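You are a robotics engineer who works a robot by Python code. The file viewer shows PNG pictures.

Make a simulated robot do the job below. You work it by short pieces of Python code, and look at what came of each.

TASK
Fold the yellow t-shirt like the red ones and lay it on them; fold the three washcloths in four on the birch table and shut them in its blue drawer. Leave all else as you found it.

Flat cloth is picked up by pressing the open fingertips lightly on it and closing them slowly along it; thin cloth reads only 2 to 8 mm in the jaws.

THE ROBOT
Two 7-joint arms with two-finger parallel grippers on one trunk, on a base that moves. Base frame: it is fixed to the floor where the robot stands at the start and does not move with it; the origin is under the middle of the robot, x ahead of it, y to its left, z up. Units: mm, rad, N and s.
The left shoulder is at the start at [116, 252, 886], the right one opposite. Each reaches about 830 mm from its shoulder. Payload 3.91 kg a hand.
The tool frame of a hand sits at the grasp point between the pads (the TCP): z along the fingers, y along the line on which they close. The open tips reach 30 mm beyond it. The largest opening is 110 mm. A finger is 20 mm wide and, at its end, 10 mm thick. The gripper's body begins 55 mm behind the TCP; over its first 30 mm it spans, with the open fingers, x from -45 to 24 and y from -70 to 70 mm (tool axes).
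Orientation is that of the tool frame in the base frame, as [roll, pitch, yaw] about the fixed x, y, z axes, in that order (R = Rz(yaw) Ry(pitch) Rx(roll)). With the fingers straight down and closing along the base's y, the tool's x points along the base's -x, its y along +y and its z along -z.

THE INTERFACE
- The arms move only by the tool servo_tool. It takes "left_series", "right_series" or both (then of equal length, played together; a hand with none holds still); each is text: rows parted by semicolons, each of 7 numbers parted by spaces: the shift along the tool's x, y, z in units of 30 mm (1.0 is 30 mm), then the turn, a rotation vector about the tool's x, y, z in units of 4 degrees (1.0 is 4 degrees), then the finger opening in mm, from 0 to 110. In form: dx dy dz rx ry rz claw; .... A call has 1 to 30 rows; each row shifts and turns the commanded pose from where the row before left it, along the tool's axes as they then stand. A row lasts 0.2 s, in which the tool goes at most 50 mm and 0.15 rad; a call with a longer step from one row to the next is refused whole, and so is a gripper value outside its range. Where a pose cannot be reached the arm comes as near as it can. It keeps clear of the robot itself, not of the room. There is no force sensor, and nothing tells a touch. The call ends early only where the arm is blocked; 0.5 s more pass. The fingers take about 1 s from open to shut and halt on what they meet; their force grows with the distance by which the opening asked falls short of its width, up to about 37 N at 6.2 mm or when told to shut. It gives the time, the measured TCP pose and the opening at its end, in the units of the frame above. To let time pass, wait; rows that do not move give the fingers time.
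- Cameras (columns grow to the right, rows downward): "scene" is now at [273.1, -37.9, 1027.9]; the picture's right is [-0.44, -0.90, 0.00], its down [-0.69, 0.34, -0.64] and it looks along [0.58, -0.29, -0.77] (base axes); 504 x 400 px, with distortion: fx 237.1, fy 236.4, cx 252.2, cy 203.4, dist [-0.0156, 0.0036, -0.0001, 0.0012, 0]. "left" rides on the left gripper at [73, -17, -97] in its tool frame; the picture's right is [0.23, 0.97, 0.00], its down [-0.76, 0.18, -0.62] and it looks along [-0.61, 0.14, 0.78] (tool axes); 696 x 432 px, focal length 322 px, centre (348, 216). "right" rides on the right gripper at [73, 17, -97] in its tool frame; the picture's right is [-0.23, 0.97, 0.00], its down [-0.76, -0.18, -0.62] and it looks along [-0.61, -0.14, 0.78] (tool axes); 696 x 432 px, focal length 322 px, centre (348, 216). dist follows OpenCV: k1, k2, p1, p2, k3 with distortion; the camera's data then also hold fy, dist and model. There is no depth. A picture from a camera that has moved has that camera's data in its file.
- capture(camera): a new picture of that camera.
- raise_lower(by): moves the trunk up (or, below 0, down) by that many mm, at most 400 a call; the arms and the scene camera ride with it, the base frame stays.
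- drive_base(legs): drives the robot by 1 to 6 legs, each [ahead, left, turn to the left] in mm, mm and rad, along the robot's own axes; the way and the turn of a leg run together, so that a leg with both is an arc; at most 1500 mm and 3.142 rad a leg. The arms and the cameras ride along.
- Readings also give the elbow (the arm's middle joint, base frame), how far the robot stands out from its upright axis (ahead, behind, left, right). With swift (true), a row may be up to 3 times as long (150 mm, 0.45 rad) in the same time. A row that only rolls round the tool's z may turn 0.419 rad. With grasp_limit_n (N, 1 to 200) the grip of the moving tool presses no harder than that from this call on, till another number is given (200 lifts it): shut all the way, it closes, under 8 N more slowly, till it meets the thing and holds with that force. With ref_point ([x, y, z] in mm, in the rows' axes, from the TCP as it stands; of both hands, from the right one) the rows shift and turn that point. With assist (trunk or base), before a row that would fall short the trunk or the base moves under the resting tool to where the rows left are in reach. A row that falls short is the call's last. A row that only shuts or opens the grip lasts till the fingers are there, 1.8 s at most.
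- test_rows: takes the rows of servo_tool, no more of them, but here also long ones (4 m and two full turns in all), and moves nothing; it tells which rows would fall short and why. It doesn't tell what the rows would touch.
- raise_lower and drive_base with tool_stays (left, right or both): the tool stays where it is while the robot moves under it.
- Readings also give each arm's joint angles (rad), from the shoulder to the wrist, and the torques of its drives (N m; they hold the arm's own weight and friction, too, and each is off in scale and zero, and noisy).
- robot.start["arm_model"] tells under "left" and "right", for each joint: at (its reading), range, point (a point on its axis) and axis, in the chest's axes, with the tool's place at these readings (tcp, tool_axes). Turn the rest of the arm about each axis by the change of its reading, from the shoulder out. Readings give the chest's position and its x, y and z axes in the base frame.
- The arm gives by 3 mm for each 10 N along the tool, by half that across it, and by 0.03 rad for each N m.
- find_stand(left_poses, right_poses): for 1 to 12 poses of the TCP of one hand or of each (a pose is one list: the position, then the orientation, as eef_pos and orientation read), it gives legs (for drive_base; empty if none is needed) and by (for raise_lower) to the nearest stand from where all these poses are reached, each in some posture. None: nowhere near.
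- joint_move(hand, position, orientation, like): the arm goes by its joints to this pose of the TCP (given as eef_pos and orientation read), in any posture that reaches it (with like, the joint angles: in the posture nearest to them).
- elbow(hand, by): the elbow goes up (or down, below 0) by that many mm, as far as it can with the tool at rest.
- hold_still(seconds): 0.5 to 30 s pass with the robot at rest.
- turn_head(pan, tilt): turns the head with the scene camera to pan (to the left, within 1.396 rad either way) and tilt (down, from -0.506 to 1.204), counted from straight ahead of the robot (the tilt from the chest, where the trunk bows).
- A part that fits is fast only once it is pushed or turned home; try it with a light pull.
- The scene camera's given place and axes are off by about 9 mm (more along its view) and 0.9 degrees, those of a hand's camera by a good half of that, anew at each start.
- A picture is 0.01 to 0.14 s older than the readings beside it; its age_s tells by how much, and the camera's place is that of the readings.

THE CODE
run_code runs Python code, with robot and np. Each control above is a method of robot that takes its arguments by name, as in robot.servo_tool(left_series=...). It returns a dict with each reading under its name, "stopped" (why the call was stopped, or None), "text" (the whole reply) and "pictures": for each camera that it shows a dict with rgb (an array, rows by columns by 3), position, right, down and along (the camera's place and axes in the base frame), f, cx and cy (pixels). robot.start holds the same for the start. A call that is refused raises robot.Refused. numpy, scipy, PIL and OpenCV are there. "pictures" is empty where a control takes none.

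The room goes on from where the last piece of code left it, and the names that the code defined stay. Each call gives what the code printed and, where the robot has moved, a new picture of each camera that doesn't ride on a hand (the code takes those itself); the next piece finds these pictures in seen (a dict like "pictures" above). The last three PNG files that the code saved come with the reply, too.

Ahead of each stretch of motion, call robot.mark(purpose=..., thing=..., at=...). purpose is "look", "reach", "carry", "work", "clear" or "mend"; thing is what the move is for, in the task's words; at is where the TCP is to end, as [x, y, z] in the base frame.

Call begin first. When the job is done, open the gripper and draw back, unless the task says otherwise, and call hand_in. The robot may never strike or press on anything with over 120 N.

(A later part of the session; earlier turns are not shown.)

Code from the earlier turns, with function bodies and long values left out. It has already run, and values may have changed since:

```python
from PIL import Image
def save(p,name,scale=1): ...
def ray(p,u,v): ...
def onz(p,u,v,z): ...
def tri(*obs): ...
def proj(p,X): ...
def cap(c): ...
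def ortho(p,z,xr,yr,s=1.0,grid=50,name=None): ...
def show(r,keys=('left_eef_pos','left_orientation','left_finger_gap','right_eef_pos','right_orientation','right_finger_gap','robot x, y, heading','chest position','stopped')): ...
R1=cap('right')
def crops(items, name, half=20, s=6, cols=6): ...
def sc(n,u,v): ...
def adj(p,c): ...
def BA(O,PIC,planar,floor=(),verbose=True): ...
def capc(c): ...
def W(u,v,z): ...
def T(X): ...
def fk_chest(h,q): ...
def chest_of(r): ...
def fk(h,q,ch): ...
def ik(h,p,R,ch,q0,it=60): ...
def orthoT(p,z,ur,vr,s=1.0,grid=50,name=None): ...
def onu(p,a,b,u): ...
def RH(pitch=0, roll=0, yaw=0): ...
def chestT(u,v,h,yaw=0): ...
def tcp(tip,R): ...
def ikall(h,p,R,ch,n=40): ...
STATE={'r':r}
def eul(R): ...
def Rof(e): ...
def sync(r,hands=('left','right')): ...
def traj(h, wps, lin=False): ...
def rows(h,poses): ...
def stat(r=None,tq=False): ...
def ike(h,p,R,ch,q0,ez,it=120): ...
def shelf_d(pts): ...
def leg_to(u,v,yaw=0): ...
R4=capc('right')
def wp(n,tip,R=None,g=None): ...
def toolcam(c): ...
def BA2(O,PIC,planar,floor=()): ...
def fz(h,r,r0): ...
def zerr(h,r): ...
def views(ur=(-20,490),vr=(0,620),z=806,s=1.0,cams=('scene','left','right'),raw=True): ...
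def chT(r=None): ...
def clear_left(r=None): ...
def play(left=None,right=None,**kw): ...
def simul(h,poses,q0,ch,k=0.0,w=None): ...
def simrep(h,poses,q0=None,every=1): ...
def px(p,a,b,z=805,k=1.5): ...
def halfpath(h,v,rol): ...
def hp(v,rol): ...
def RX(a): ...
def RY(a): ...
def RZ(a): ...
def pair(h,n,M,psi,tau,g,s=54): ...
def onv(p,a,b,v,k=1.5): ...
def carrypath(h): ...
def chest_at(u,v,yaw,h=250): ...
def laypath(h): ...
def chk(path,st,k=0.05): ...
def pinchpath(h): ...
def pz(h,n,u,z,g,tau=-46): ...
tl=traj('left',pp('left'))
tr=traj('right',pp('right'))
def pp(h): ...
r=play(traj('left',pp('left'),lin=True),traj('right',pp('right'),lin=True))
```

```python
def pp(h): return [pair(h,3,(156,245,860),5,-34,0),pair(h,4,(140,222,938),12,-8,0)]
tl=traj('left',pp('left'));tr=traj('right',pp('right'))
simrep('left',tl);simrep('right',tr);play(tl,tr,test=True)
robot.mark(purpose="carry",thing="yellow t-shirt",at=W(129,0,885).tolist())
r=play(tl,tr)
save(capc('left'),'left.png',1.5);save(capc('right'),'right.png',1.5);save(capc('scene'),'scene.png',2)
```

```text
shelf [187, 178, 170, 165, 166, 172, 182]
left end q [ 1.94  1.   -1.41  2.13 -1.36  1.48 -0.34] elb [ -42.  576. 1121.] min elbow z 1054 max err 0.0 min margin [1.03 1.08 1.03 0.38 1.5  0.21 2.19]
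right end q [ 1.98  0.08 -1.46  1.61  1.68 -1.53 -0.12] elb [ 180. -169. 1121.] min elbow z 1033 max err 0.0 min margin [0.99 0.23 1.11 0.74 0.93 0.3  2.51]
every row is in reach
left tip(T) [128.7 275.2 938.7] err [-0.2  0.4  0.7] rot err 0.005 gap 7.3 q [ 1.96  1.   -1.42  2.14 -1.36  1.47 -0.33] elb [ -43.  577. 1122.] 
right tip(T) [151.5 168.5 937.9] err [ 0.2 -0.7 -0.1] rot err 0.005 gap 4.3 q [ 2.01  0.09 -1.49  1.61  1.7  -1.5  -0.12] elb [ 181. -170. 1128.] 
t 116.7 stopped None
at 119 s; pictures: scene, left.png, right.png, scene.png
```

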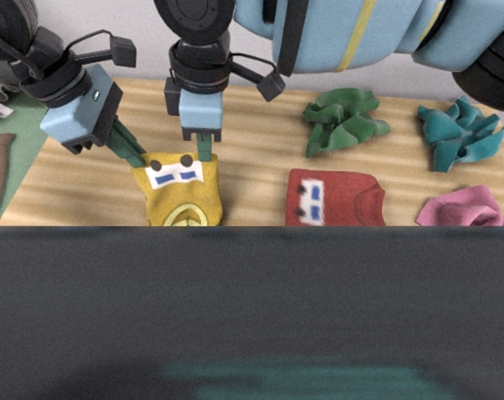

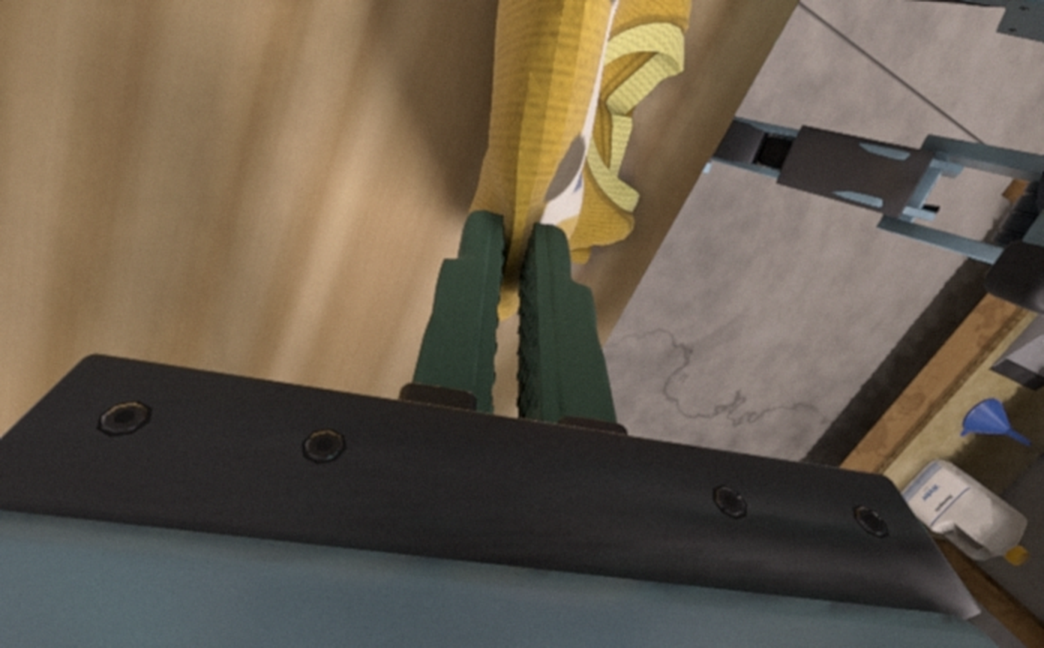

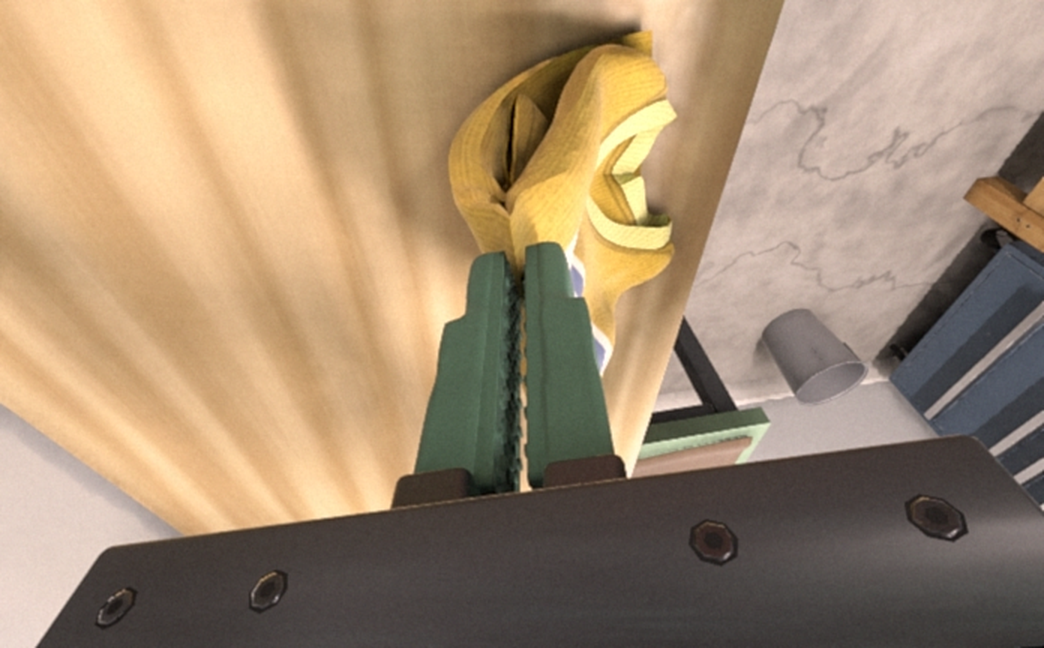

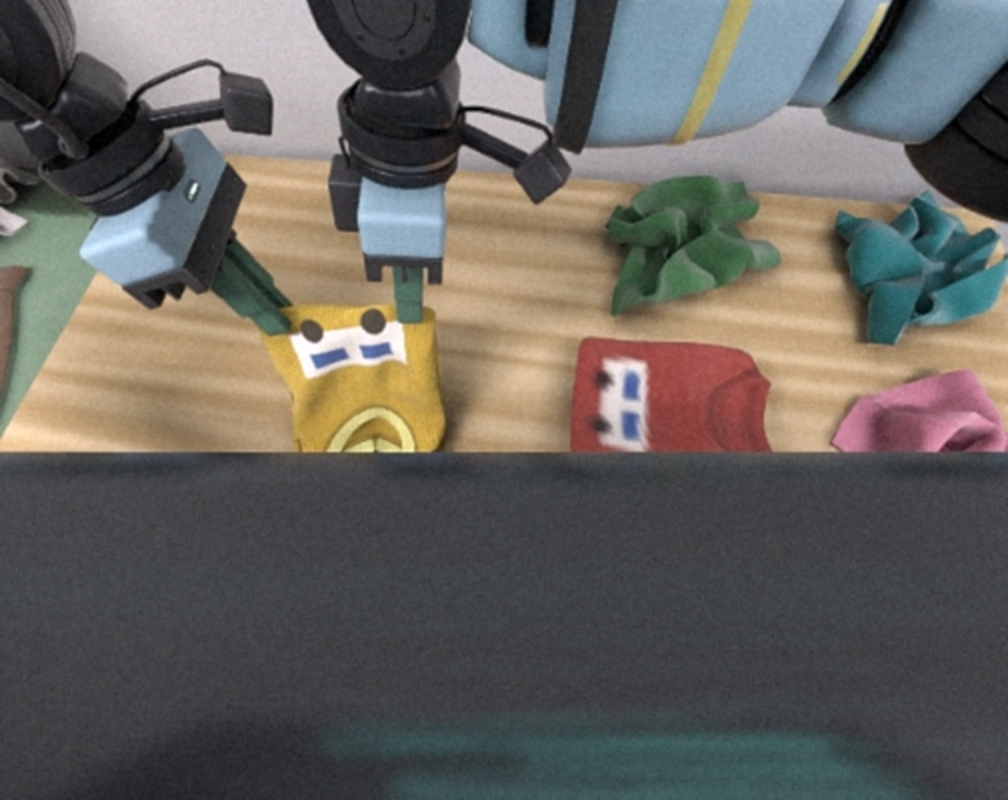

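```python
r=robot.raise_lower(by=100);sync(r);stat(r);print(r['chest position'],r['trunk travel left (down, up)'])
def laypath(h):
    return [pair(h,6,(128,60,1040),60,-5,0),pair(h,6,(129,-150,1036),90,-15,0)]
tl=traj('left',laypath('left'));tr=traj('right',laypath('right'))
simrep('left',tl);simrep('right',tr);play(tl,tr,test=True)
save(capc('left'),'left.png',1.5);save(capc('right'),'right.png',1.5);save(capc('scene'),'scene.png',2)
```

```text
left tip(T) [ 129.8  275.  1037.5] err [0. 0. 0.] rot err 0.0 gap 7.3 q [ 1.4   0.87 -1.1   1.95 -1.49  1.66 -0.42] elb [ -65.  545. 1175.] 
right tip(T) [ 152.4  169.  1035.6] err [0. 0. 0.] rot err 0.0 gap 3.8 q [ 1.5   0.01 -1.22  1.42  1.44 -1.74 -0.29] elb [ 122. -153. 1171.] 
t 122.6 stopped None
[312.3, 12.8, 1250.0] [-499.0, 15.0]
shelf [220, 226, 225, 226, 236, 257, 286, 320, 356, 392, 428, 464]
left end q [ 1.44 -0.28 -1.37  1.69 -2.15  1.67  1.74] elb [  52.  200. 1155.] min elbow z 1154 max err 0.0 min margin [1.5  0.12 1.2  0.27 0.72 0.26 1.26]
right end q [ 1.58  0.69 -1.34  1.84  1.56 -2.01 -1.85] elb [  96. -373. 1203.] min elbow z 1172 max err 2.4 min margin [1.39 0.46 1.23 0.67 1.3  0.   1.16]
every row is in reach
at 125 s; pictures: scene, left.png, right.png, scene.png
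```

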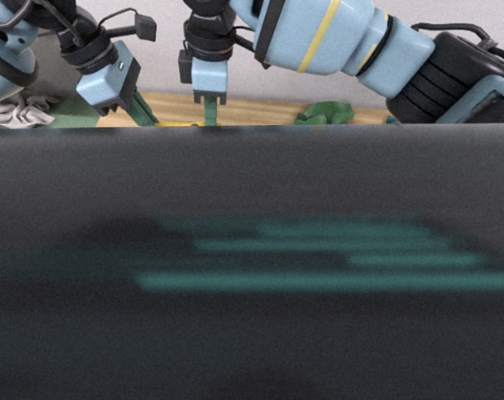

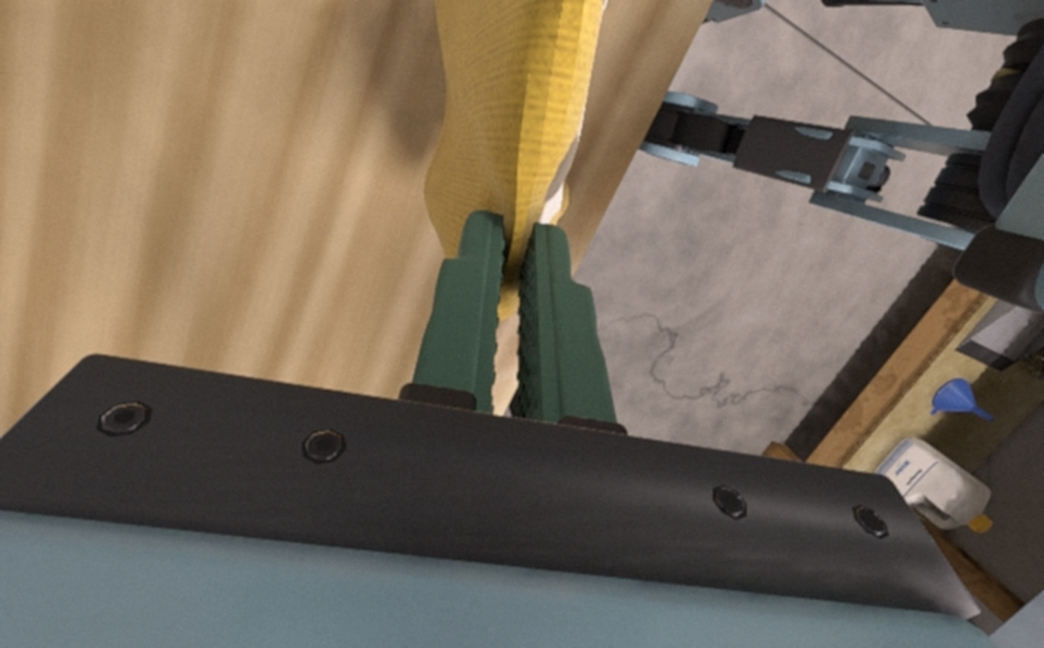

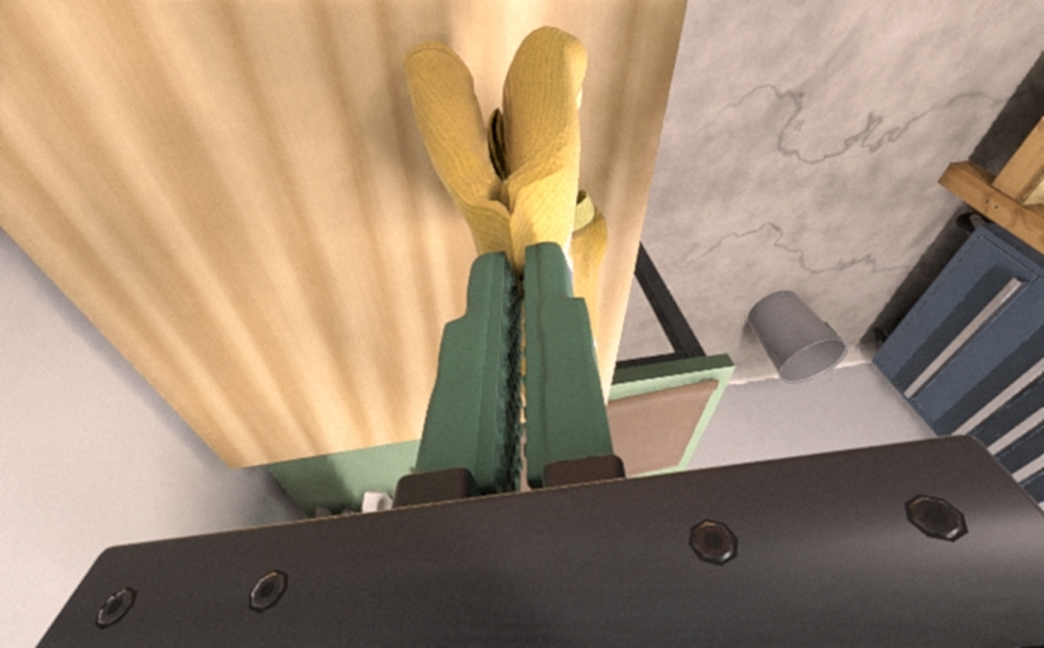

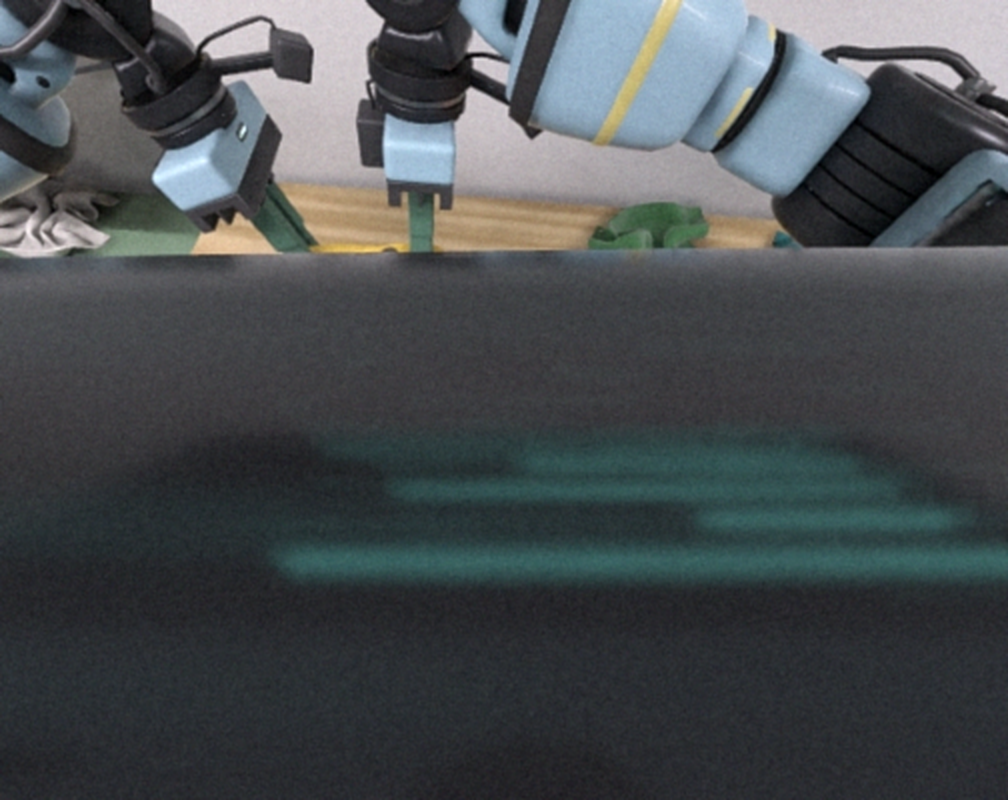

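```python
def laypath(h,v0=-190,tau0=-22):
    return [pair(h,5,(132,80,1058),55,-3,0),pair(h,7,(129,v0,1055),90,tau0,0),pair(h,2,(129,v0,1040),90,tau0,0)]
def laypath2(h):
    return [pair(h,3,(129,-152,1012),90,-25,0),pair(h,3,(129,-95,970),90,-28,0),pair(h,3,(129,-42,922),90,-33,0),pair(h,3,(129,-6,880),90,-38,0),pair(h,2,(129,4,860),90,-40,0)]
for v0,t0 in((-190,-22),(-180,-18)):
    tl=traj('left',laypath('left',v0,t0)+laypath2('left'));tr=traj('right',laypath('right',v0,t0)+laypath2('right'))
    simrep('left',tl);simrep('right',tr);play(tl,tr,test=True)
```

```text
shelf [220, 225, 222, 226, 242, 273, 316, 363, 408, 446, 470, 478, 478, 477, 469, 452, 431, 410, 387, 365, 344, 326, 312, 302, 296, 294, 294, 295]
left end q [ 1.02  0.49 -1.53  2.05 -2.48  0.87  1.57] elb [ -49.  441. 1040.] min elbow z 1040 max err 0.0 min margin [1.45 0.07 1.03 0.27 0.38 0.28 1.22]
right end q [ 1.45 -0.1  -1.83  0.97  1.39 -1.93 -1.82] elb [ 104. -119. 1137.] min elbow z 1137 max err 4.2 min margin [1.21 0.31 0.74 0.66 1.23 0.   1.13]
every row is in reach
shelf [220, 225, 222, 226, 242, 273, 316, 364, 410, 448, 472, 480, 480, 479, 471, 451, 430, 410, 387, 365, 344, 325, 311, 301, 295, 293, 293, 294]
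left end q [ 1.03  0.49 -1.54  2.05 -2.48  0.87  1.58] elb [ -48.  441. 1041.] min elbow z 1041 max err 0.0 min margin [1.45 0.06 1.02 0.27 0.38 0.27 1.22]
right end q [ 1.43 -0.09 -1.79  0.97  1.36 -1.95 -1.83] elb [ 102. -121. 1133.] min elbow z 1133 max err 3.5 min margin [1.27 0.31 0.77 0.65 1.24 0.   1.13]
left hand would fall short: row 13 (row 13: the arm would meet the robot's body; short by 10.0 mm and 0.017 rad; another posture of the arm reaches the last pose; with assist the robot looks for a place from which the rows are in reach)
at 126 s; pictures: scene
```

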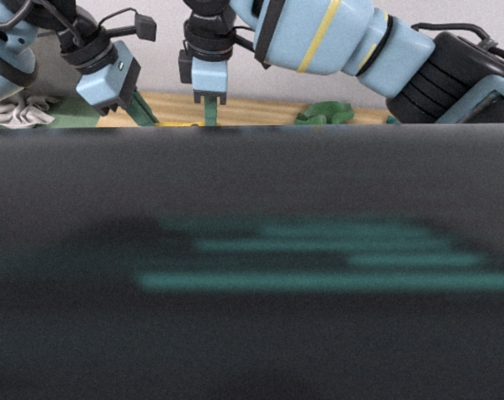

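```python
def laypath(h): return [pair(h,5,(132,80,1058),55,-3,0),pair(h,7,(129,-186,1052),90,-23,0)]
tl=traj('left',laypath('left'));tr=traj('right',laypath('right'))
play(tl,tr,test=True)
r=play(tl,tr)
PL=capc('left');PR=capc('right')
save(PL,'left.png',1.5);save(PR,'right.png',1.5)
```

```text
every row is in reach
left tip(T) [  75.2 -185.8 1051.6] err [ 0.2  0.  -0.3] rot err 0.006 gap 7.0 q [ 1.48 -0.31 -1.37  1.65 -2.15  1.53  1.78] elb [  52.  192. 1166.] 
right tip(T) [ 181.4 -185.4 1055. ] err [-1.6  0.5  3. ] rot err 0.005 gap 3.6 q [ 2.03  0.7  -1.89  1.85  1.76 -1.81 -1.87] elb [  90. -375. 1310.] 
t 128.8 stopped None
at 130 s; pictures: scene, left.png, right.png
```

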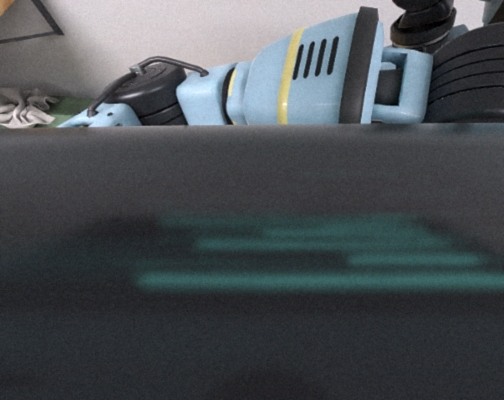

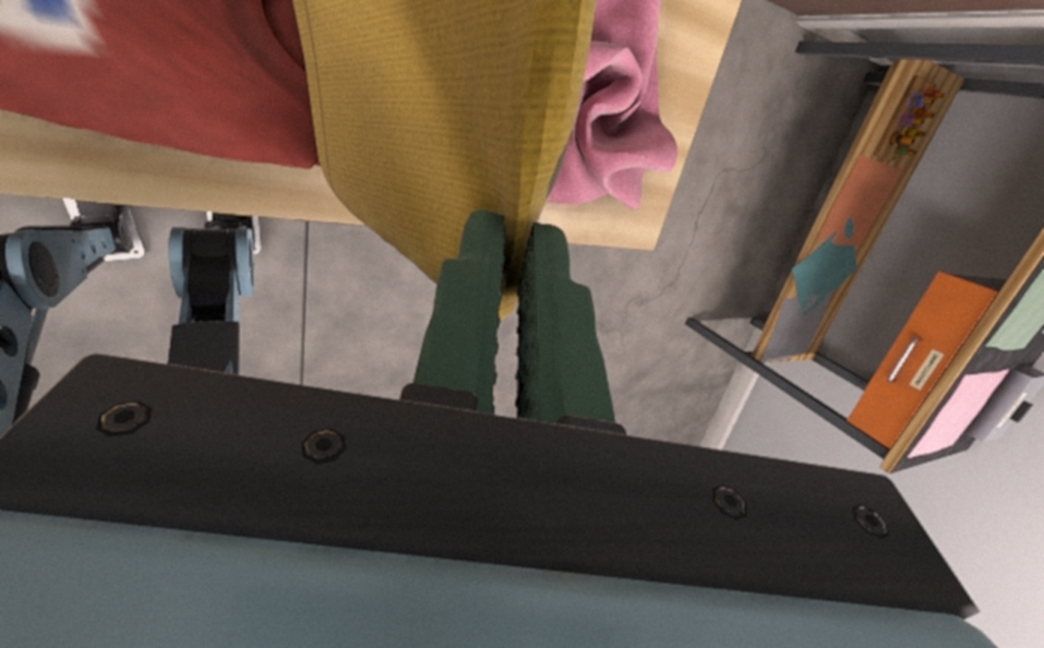

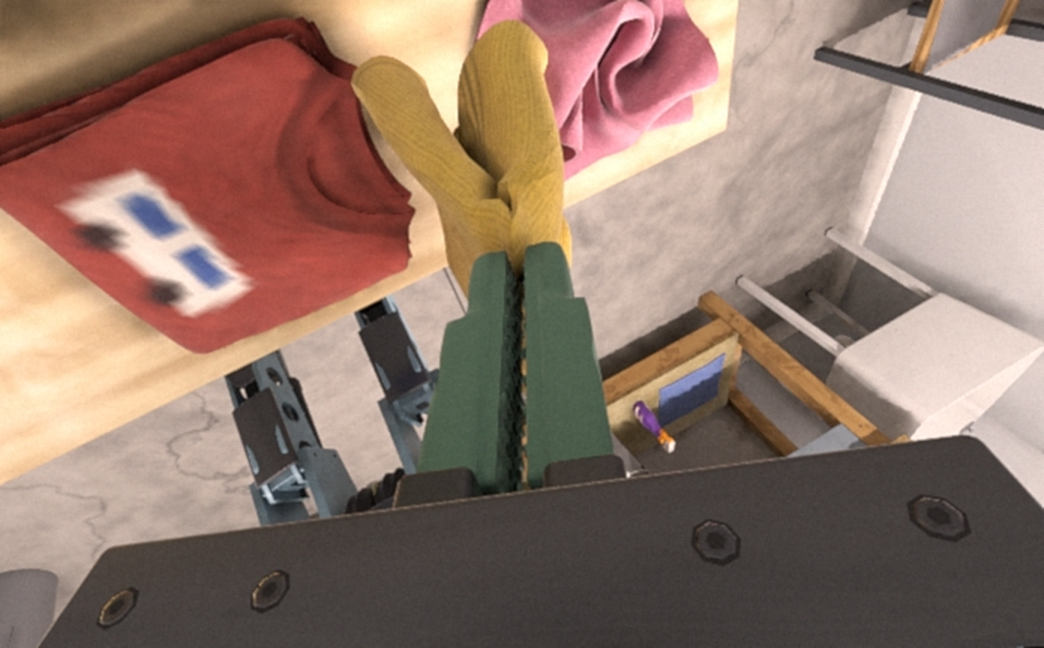

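```python
for z in(855,870): print(z,px(PL,297,2,z),px(PL,325,172,z),px(PR,356,72,z),px(PR,520,25,z+15))
print('red',px(PL,318,167,838),px(PR,205,352,838),px(PR,410,265,838),px(PR,413,208,840),px(PR,275,42,838))
print('red print',T(tri((PL,45,5*1/1),(PR,200,265))[0]) if False else '')
```

```text
855 [ 135.6 -136.2  855. ] [  51.1 -154.4  855. ] [ 189.  -175.1  855. ] [ 183.2 -269.5  870. ]
870 [ 134.6 -135.4  870. ] [  54.  -152.8  870. ] [ 193.1 -174.3  870. ] [ 187.9 -263.8  885. ]
red [  50.2 -152.   838. ] [ 54.5  10.6 838. ] [  45.5 -150.3  838. ] [  90.4 -171.7  840. ] [ 212.1 -143.5  838. ]
red print
at 130 s; pictures: none, as the robot has not moved
```

```python
def lay(h,v0,t0):
    return [pair(h,3,(129,v0,1046),90,t0,0),pair(h,2,(129,v0+8,1030),90,t0,0),pair(h,3,(129,-165,1005),90,t0,0),pair(h,3,(129,-100,966),90,-34,0),pair(h,3,(129,-44,920),90,-36,0),pair(h,3,(129,-8,880),90,-38,0),pair(h,2,(129,2,862),90,-40,0)]
for v0,t0 in((-222,-34),(-215,-31)):
    tl=traj('left',lay('left',v0,t0));tr=traj('right',lay('right',v0,t0))
    simrep('left',tl);simrep('right',tr);play(tl,tr,test=True)
```

```text
shelf [471, 472, 471, 468, 463, 451, 433, 414, 393, 371, 351, 333, 317, 305, 297, 291, 289, 288, 289]
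left end q [ 1.06  0.49 -1.57  2.04 -2.48  0.85  1.61] elb [ -41.  441. 1048.] min elbow z 1048 max err 0.0 min margin [1.53 0.1  0.99 0.44 0.38 0.57 1.19]
right end q [ 1.56 -0.13 -2.05  0.98  1.63 -1.8  -1.82] elb [ 109. -109. 1169.] min elbow z 1169 max err 0.0 min margin [0.94 0.27 0.51 0.67 1.14 0.11 1.13]
every row is in reach
shelf [472, 473, 473, 470, 464, 455, 439, 422, 400, 375, 351, 332, 316, 305, 297, 291, 289, 288, 289]
left end q [ 1.06  0.49 -1.57  2.04 -2.48  0.85  1.61] elb [ -41.  441. 1048.] min elbow z 1048 max err 0.0 min margin [1.52 0.09 0.99 0.44 0.38 0.54 1.2 ]
right end q [ 1.56 -0.13 -2.06  0.98  1.64 -1.8  -1.82] elb [ 109. -109. 1170.] min elbow z 1170 max err 0.0 min margin [0.94 0.27 0.51 0.67 1.13 0.13 1.12]
every row is in reach
at 132 s; pictures: scene
```

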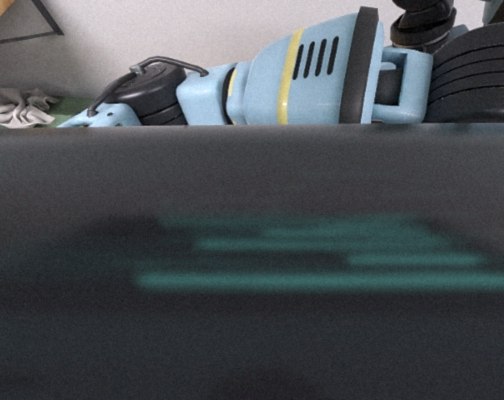

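```python
tl=traj('left',lay('left',-222,-34));tr=traj('right',lay('right',-222,-34))
r=play(tl,tr)
P=views(ur=(-20,280),vr=(-260,100),z=858,s=2,cams=('left','right'))
```

```text
left tip(T) [ 74.1   2.1 861.9] err [-0.9  0.  -0.1] rot err 0.002 gap 6.8 q [ 1.05  0.49 -1.57  2.05 -2.48  0.85  1.6 ] elb [ -44.  440. 1047.] 
right tip(T) [181.3   1.4 864.6] err [-1.7 -0.8  2.7] rot err 0.005 gap 3.6 q [ 1.61 -0.14 -2.13  1.    1.71 -1.75 -1.81] elb [ 110. -106. 1182.] 
t 136.3 stopped None
at 136 s; pictures: scene, left.png, right.png, o1.png
```

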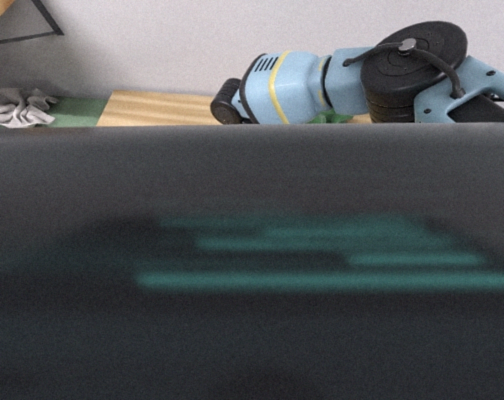

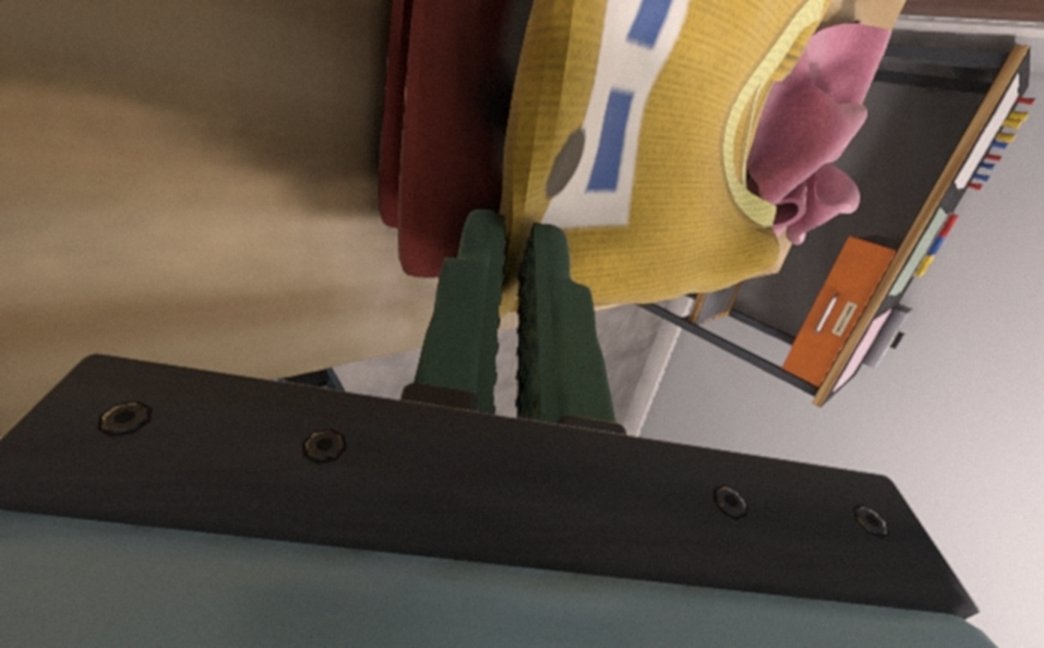

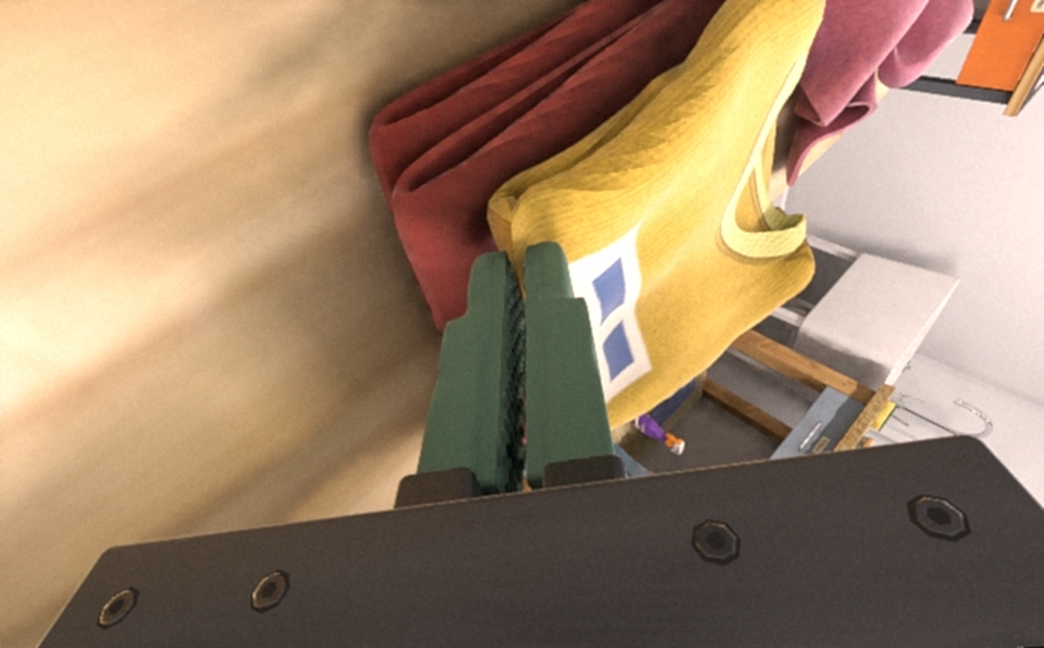

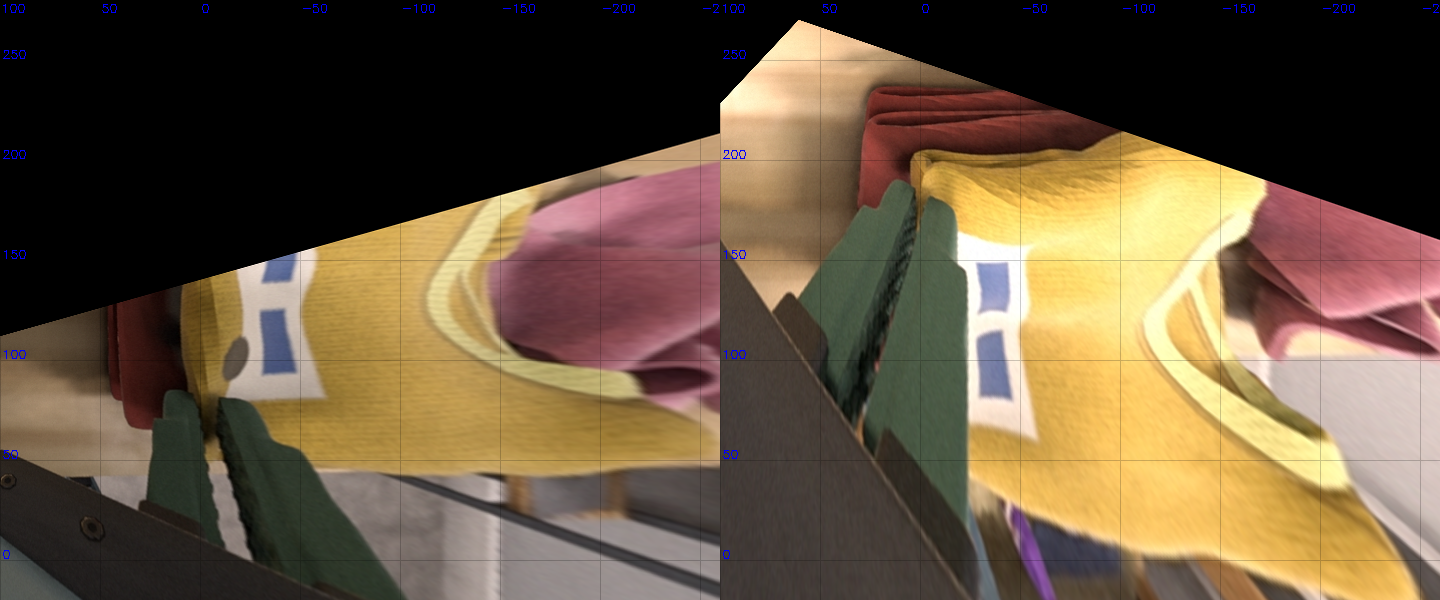

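```python
def rel(h): return [pair(h,2,(129,8,856),90,-42,0),pair(h,2,(129,9,858),90,-42,24),pair(h,3,(129,50,890),90,-38,30)]
tl=traj('left',rel('left')+[wp(4,(90,170,950),RH(0,-15,150),40),wp(7,(90,260,990),RH(0,0,70),40)])
tr=traj('right',rel('right')+[wp(4,(185,10,960),RH(0,-10,160),40),wp(7,(150,-120,1010),RH(0,0,80),40)])
simrep('left',tl);simrep('right',tr);play(tl,tr,test=True)
```

```text
shelf [290, 290, 289, 288, 283, 273, 262, 247, 231, 223, 219, 218, 218, 219, 221, 223, 224, 226]
left end q [ 1.78  0.83 -1.72  2.17 -1.63  1.45 -0.7 ] elb [ -42.  536. 1248.] min elbow z 1046 max err 0.0 min margin [1.19 0.91 0.85 0.32 0.38 0.55 1.42]
right end q [ 2.06  0.81 -1.98  2.13  1.65 -1.3   0.  ] elb [  70. -407. 1309.] min elbow z 1168 max err 0.0 min margin [0.91 0.13 0.41 0.38 1.1  0.2  1.12]
every row is in reach
at 136 s; pictures: scene
```

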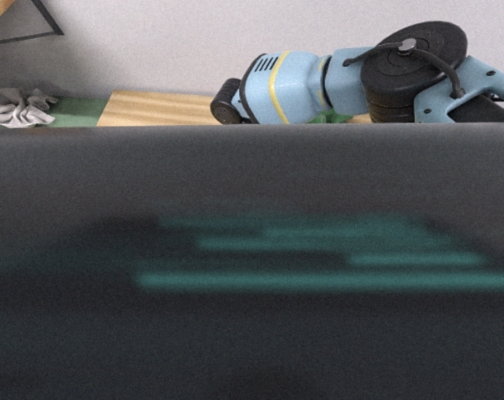

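```python
tl=traj('left',rel('left')+[wp(4,(90,170,950),RH(0,-15,150),40),wp(11,(130,260,1060),RH(0,0,10),40)])
tr=traj('right',rel('right')+[wp(4,(185,10,960),RH(0,-10,160),40),wp(11,(110,-230,1090),RH(0,0,10),40)])
simrep('left',tl);simrep('right',tr)
robot.mark(purpose="clear",thing="yellow t-shirt",at=tr[-1][0].tolist())
r=play(tl,tr)
r=robot.raise_lower(by=-130);sync(r);stat(r);print(r['chest position'],r['trunk travel left (down, up)'])
P=views(ur=(-20,300),vr=(-300,100),z=862,s=1.6)
save(P['scene'],'left.png',2)
```

```text
shelf [290, 290, 289, 288, 283, 273, 262, 247, 231, 223, 219, 218, 218, 218, 219, 219, 220, 221, 222, 223, 224, 225]
left end q [ 1.8   0.77 -1.52  2.02 -1.51  1.63 -1.84] elb [ -29.  524. 1260.] min elbow z 1046 max err 0.0 min margin [1.16 0.91 0.9  0.31 0.38 0.37 1.16]
right end q [ 2.37  1.21 -2.03  2.31  1.8  -1.52  0.99] elb [ -37. -501. 1319.] min elbow z 1168 max err 0.0 min margin [0.6  0.13 0.41 0.21 1.05 0.2  1.12]
left tip(T) [ 129.3  260.5 1060.7] err [-0.9  0.4  0.7] rot err 0.005 gap 39.8 q [ 1.79  0.78 -1.5   2.03 -1.51  1.64 -1.84] elb [ -28.  524. 1257.] 
right tip(T) [ 107.8 -229.8 1092.3] err [-2.3 -0.1  2.3] rot err 0.007 gap 39.7 q [ 2.31  1.23 -1.94  2.32  1.8  -1.55  1.01] elb [ -37. -504. 1309.] 
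t 144.4 stopped None
left tip(T) [128.6 259.8 931.9] err [0. 0. 0.] rot err 0.0 gap 39.8 q [ 1.77  0.75 -1.04  2.22 -1.58  1.95 -1.68] elb [  21.  526. 1037.] 
right tip(T) [ 107.5 -230.1  963.1] err [0. 0. 0.] rot err 0.0 gap 39.7 q [ 1.79  1.29 -0.92  2.48  1.82 -1.86  1.16] elb [   9. -507. 1089.] 
t 146.5 stopped None
[366.1, 23.3, 1114.1] [-369.0, 145.0]
at 146 s; pictures: scene, right.png, o1.png, left.png
```

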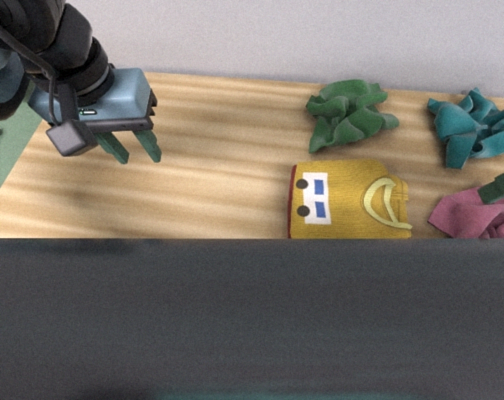

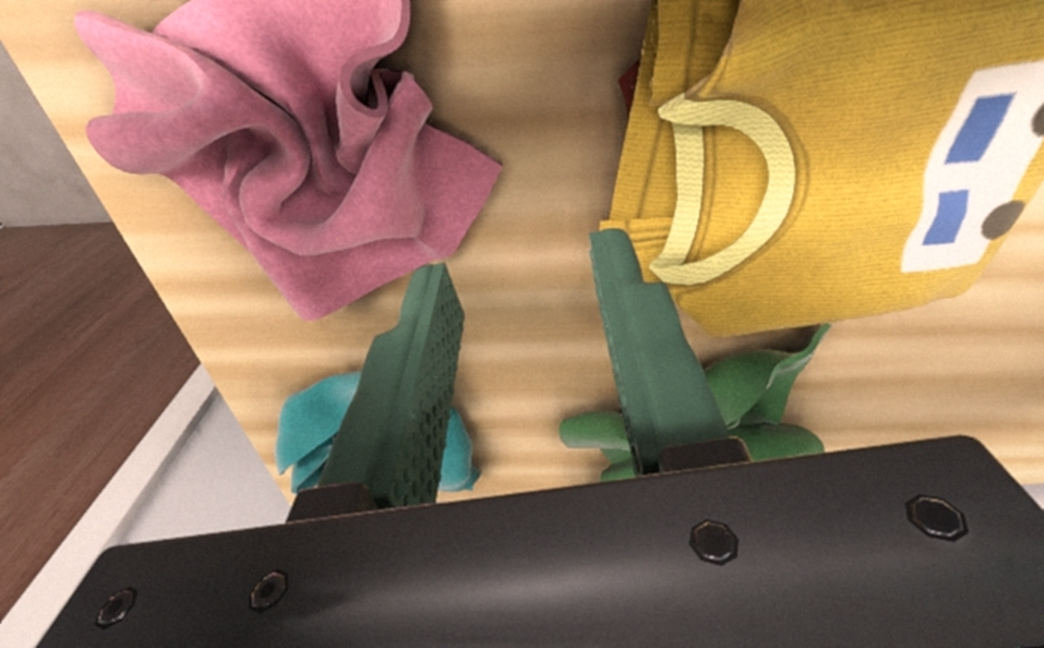

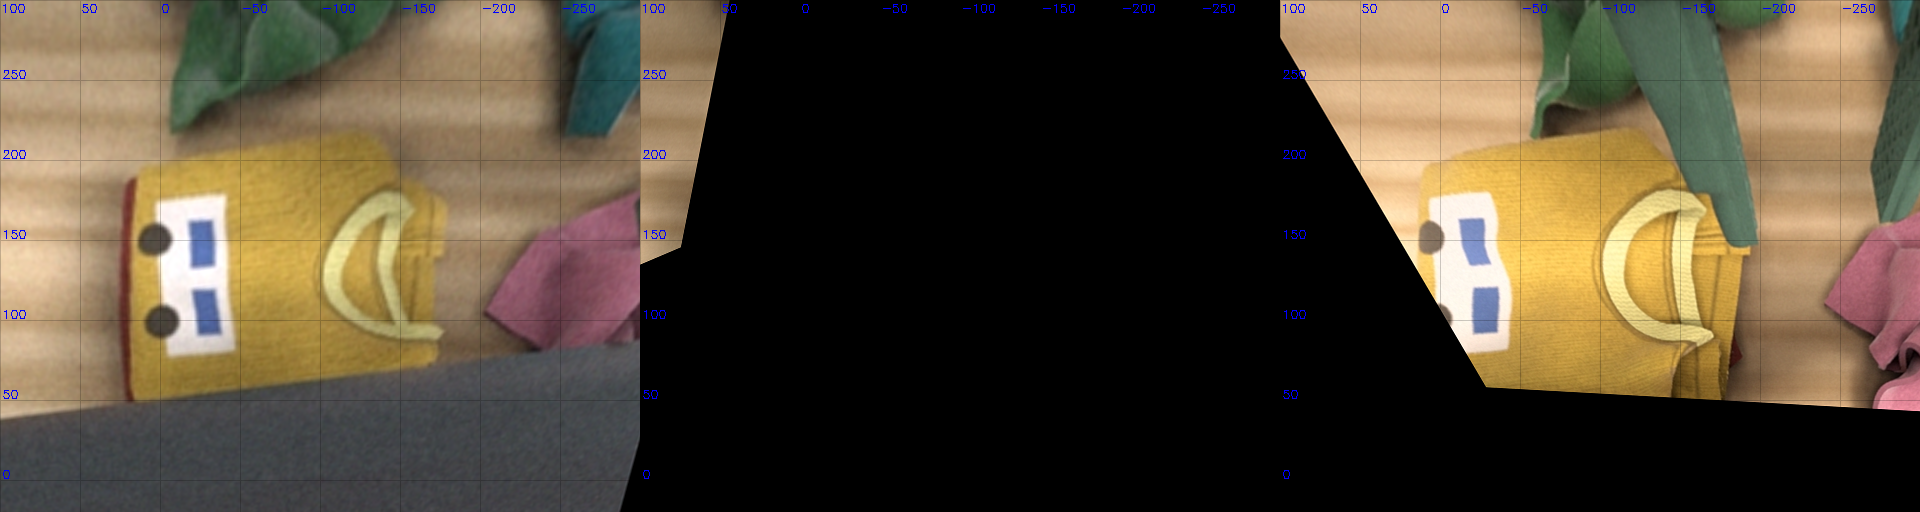

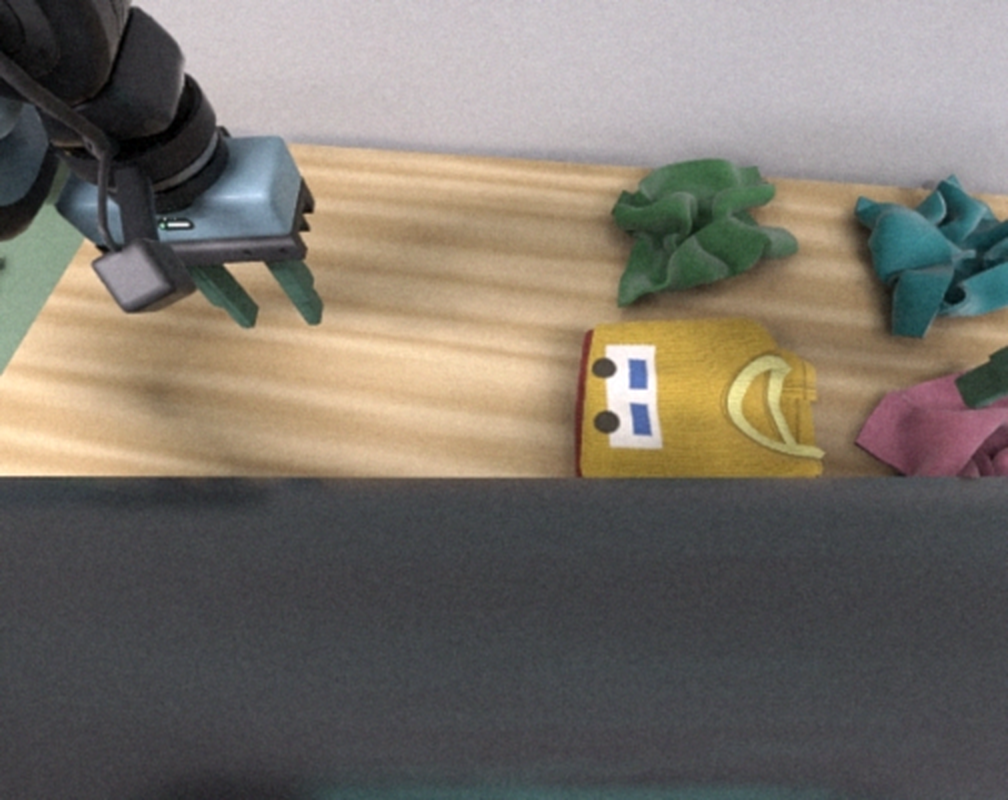

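```python
S=P['scene'];Rr=P['right']
def t2(*obs):
    X,e=tri(*[(p,(a+.5)/k-.5,(b+.5)/k-.5) for p,a,b,k in obs]);return T(X).round(1),e
print('near collar tip',t2((S,823,457,2),(Rr,658,111,1.5)))
print('far collar tip',t2((S,790,369,2),(Rr,650,266,1.5)))
print('collar front',t2((S,728,401,2),(Rr,795,175,1.5)))
print('window far',t2((S,639,374,2),(Rr,945,218,1.5)),'near',t2((S,641,419,2),(Rr,981,128,1.5)))
print('wheel',t2((S,604,368,2),(Rr,1002,220,1.5)))
print('hem flap corner',t2((S,818,399,2),(Rr,602,221,1.5)))
print('pink corner',t2((S,855,441,2),(Rr,502,167,1.5)))
Image.fromarray(S['rgb']).crop((290,70,504,240)).resize((1284,1020),Image.BICUBIC).save('c1.png')
Image.fromarray(R4['rgb']).crop((0,0,400,250)).resize((1400,875),Image.BICUBIC).save('c2.png')
Image.fromarray(R1['rgb']).crop((320,110,500,330)).resize((900,1100),Image.BICUBIC).save('c3.png')
```

```text
near collar tip (array([  88.1, -172. ,  867.3]), [1.1, 1.1])
far collar tip (array([ 174.1, -163.1,  853.2]), [0.4, 0.4])
collar front (array([ 126.4, -102. ,  862.3]), [3.5, 3.5])
window far (array([146.1, -26.4, 866.2]), [0.7, 0.7]) near (array([104.6, -29.1, 863.9]), [0.4, 0.4])
wheel (array([149.4,   3.5, 864.5]), [0.8, 0.8])
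hem flap corner (array([ 150.8, -189.5,  844.1]), [0.4, 0.4])
pink corner (array([ 132.1, -243.7,  804.5]), [0.2, 0.2])
at 146 s; pictures: c1.png, c2.png, c3.png
```

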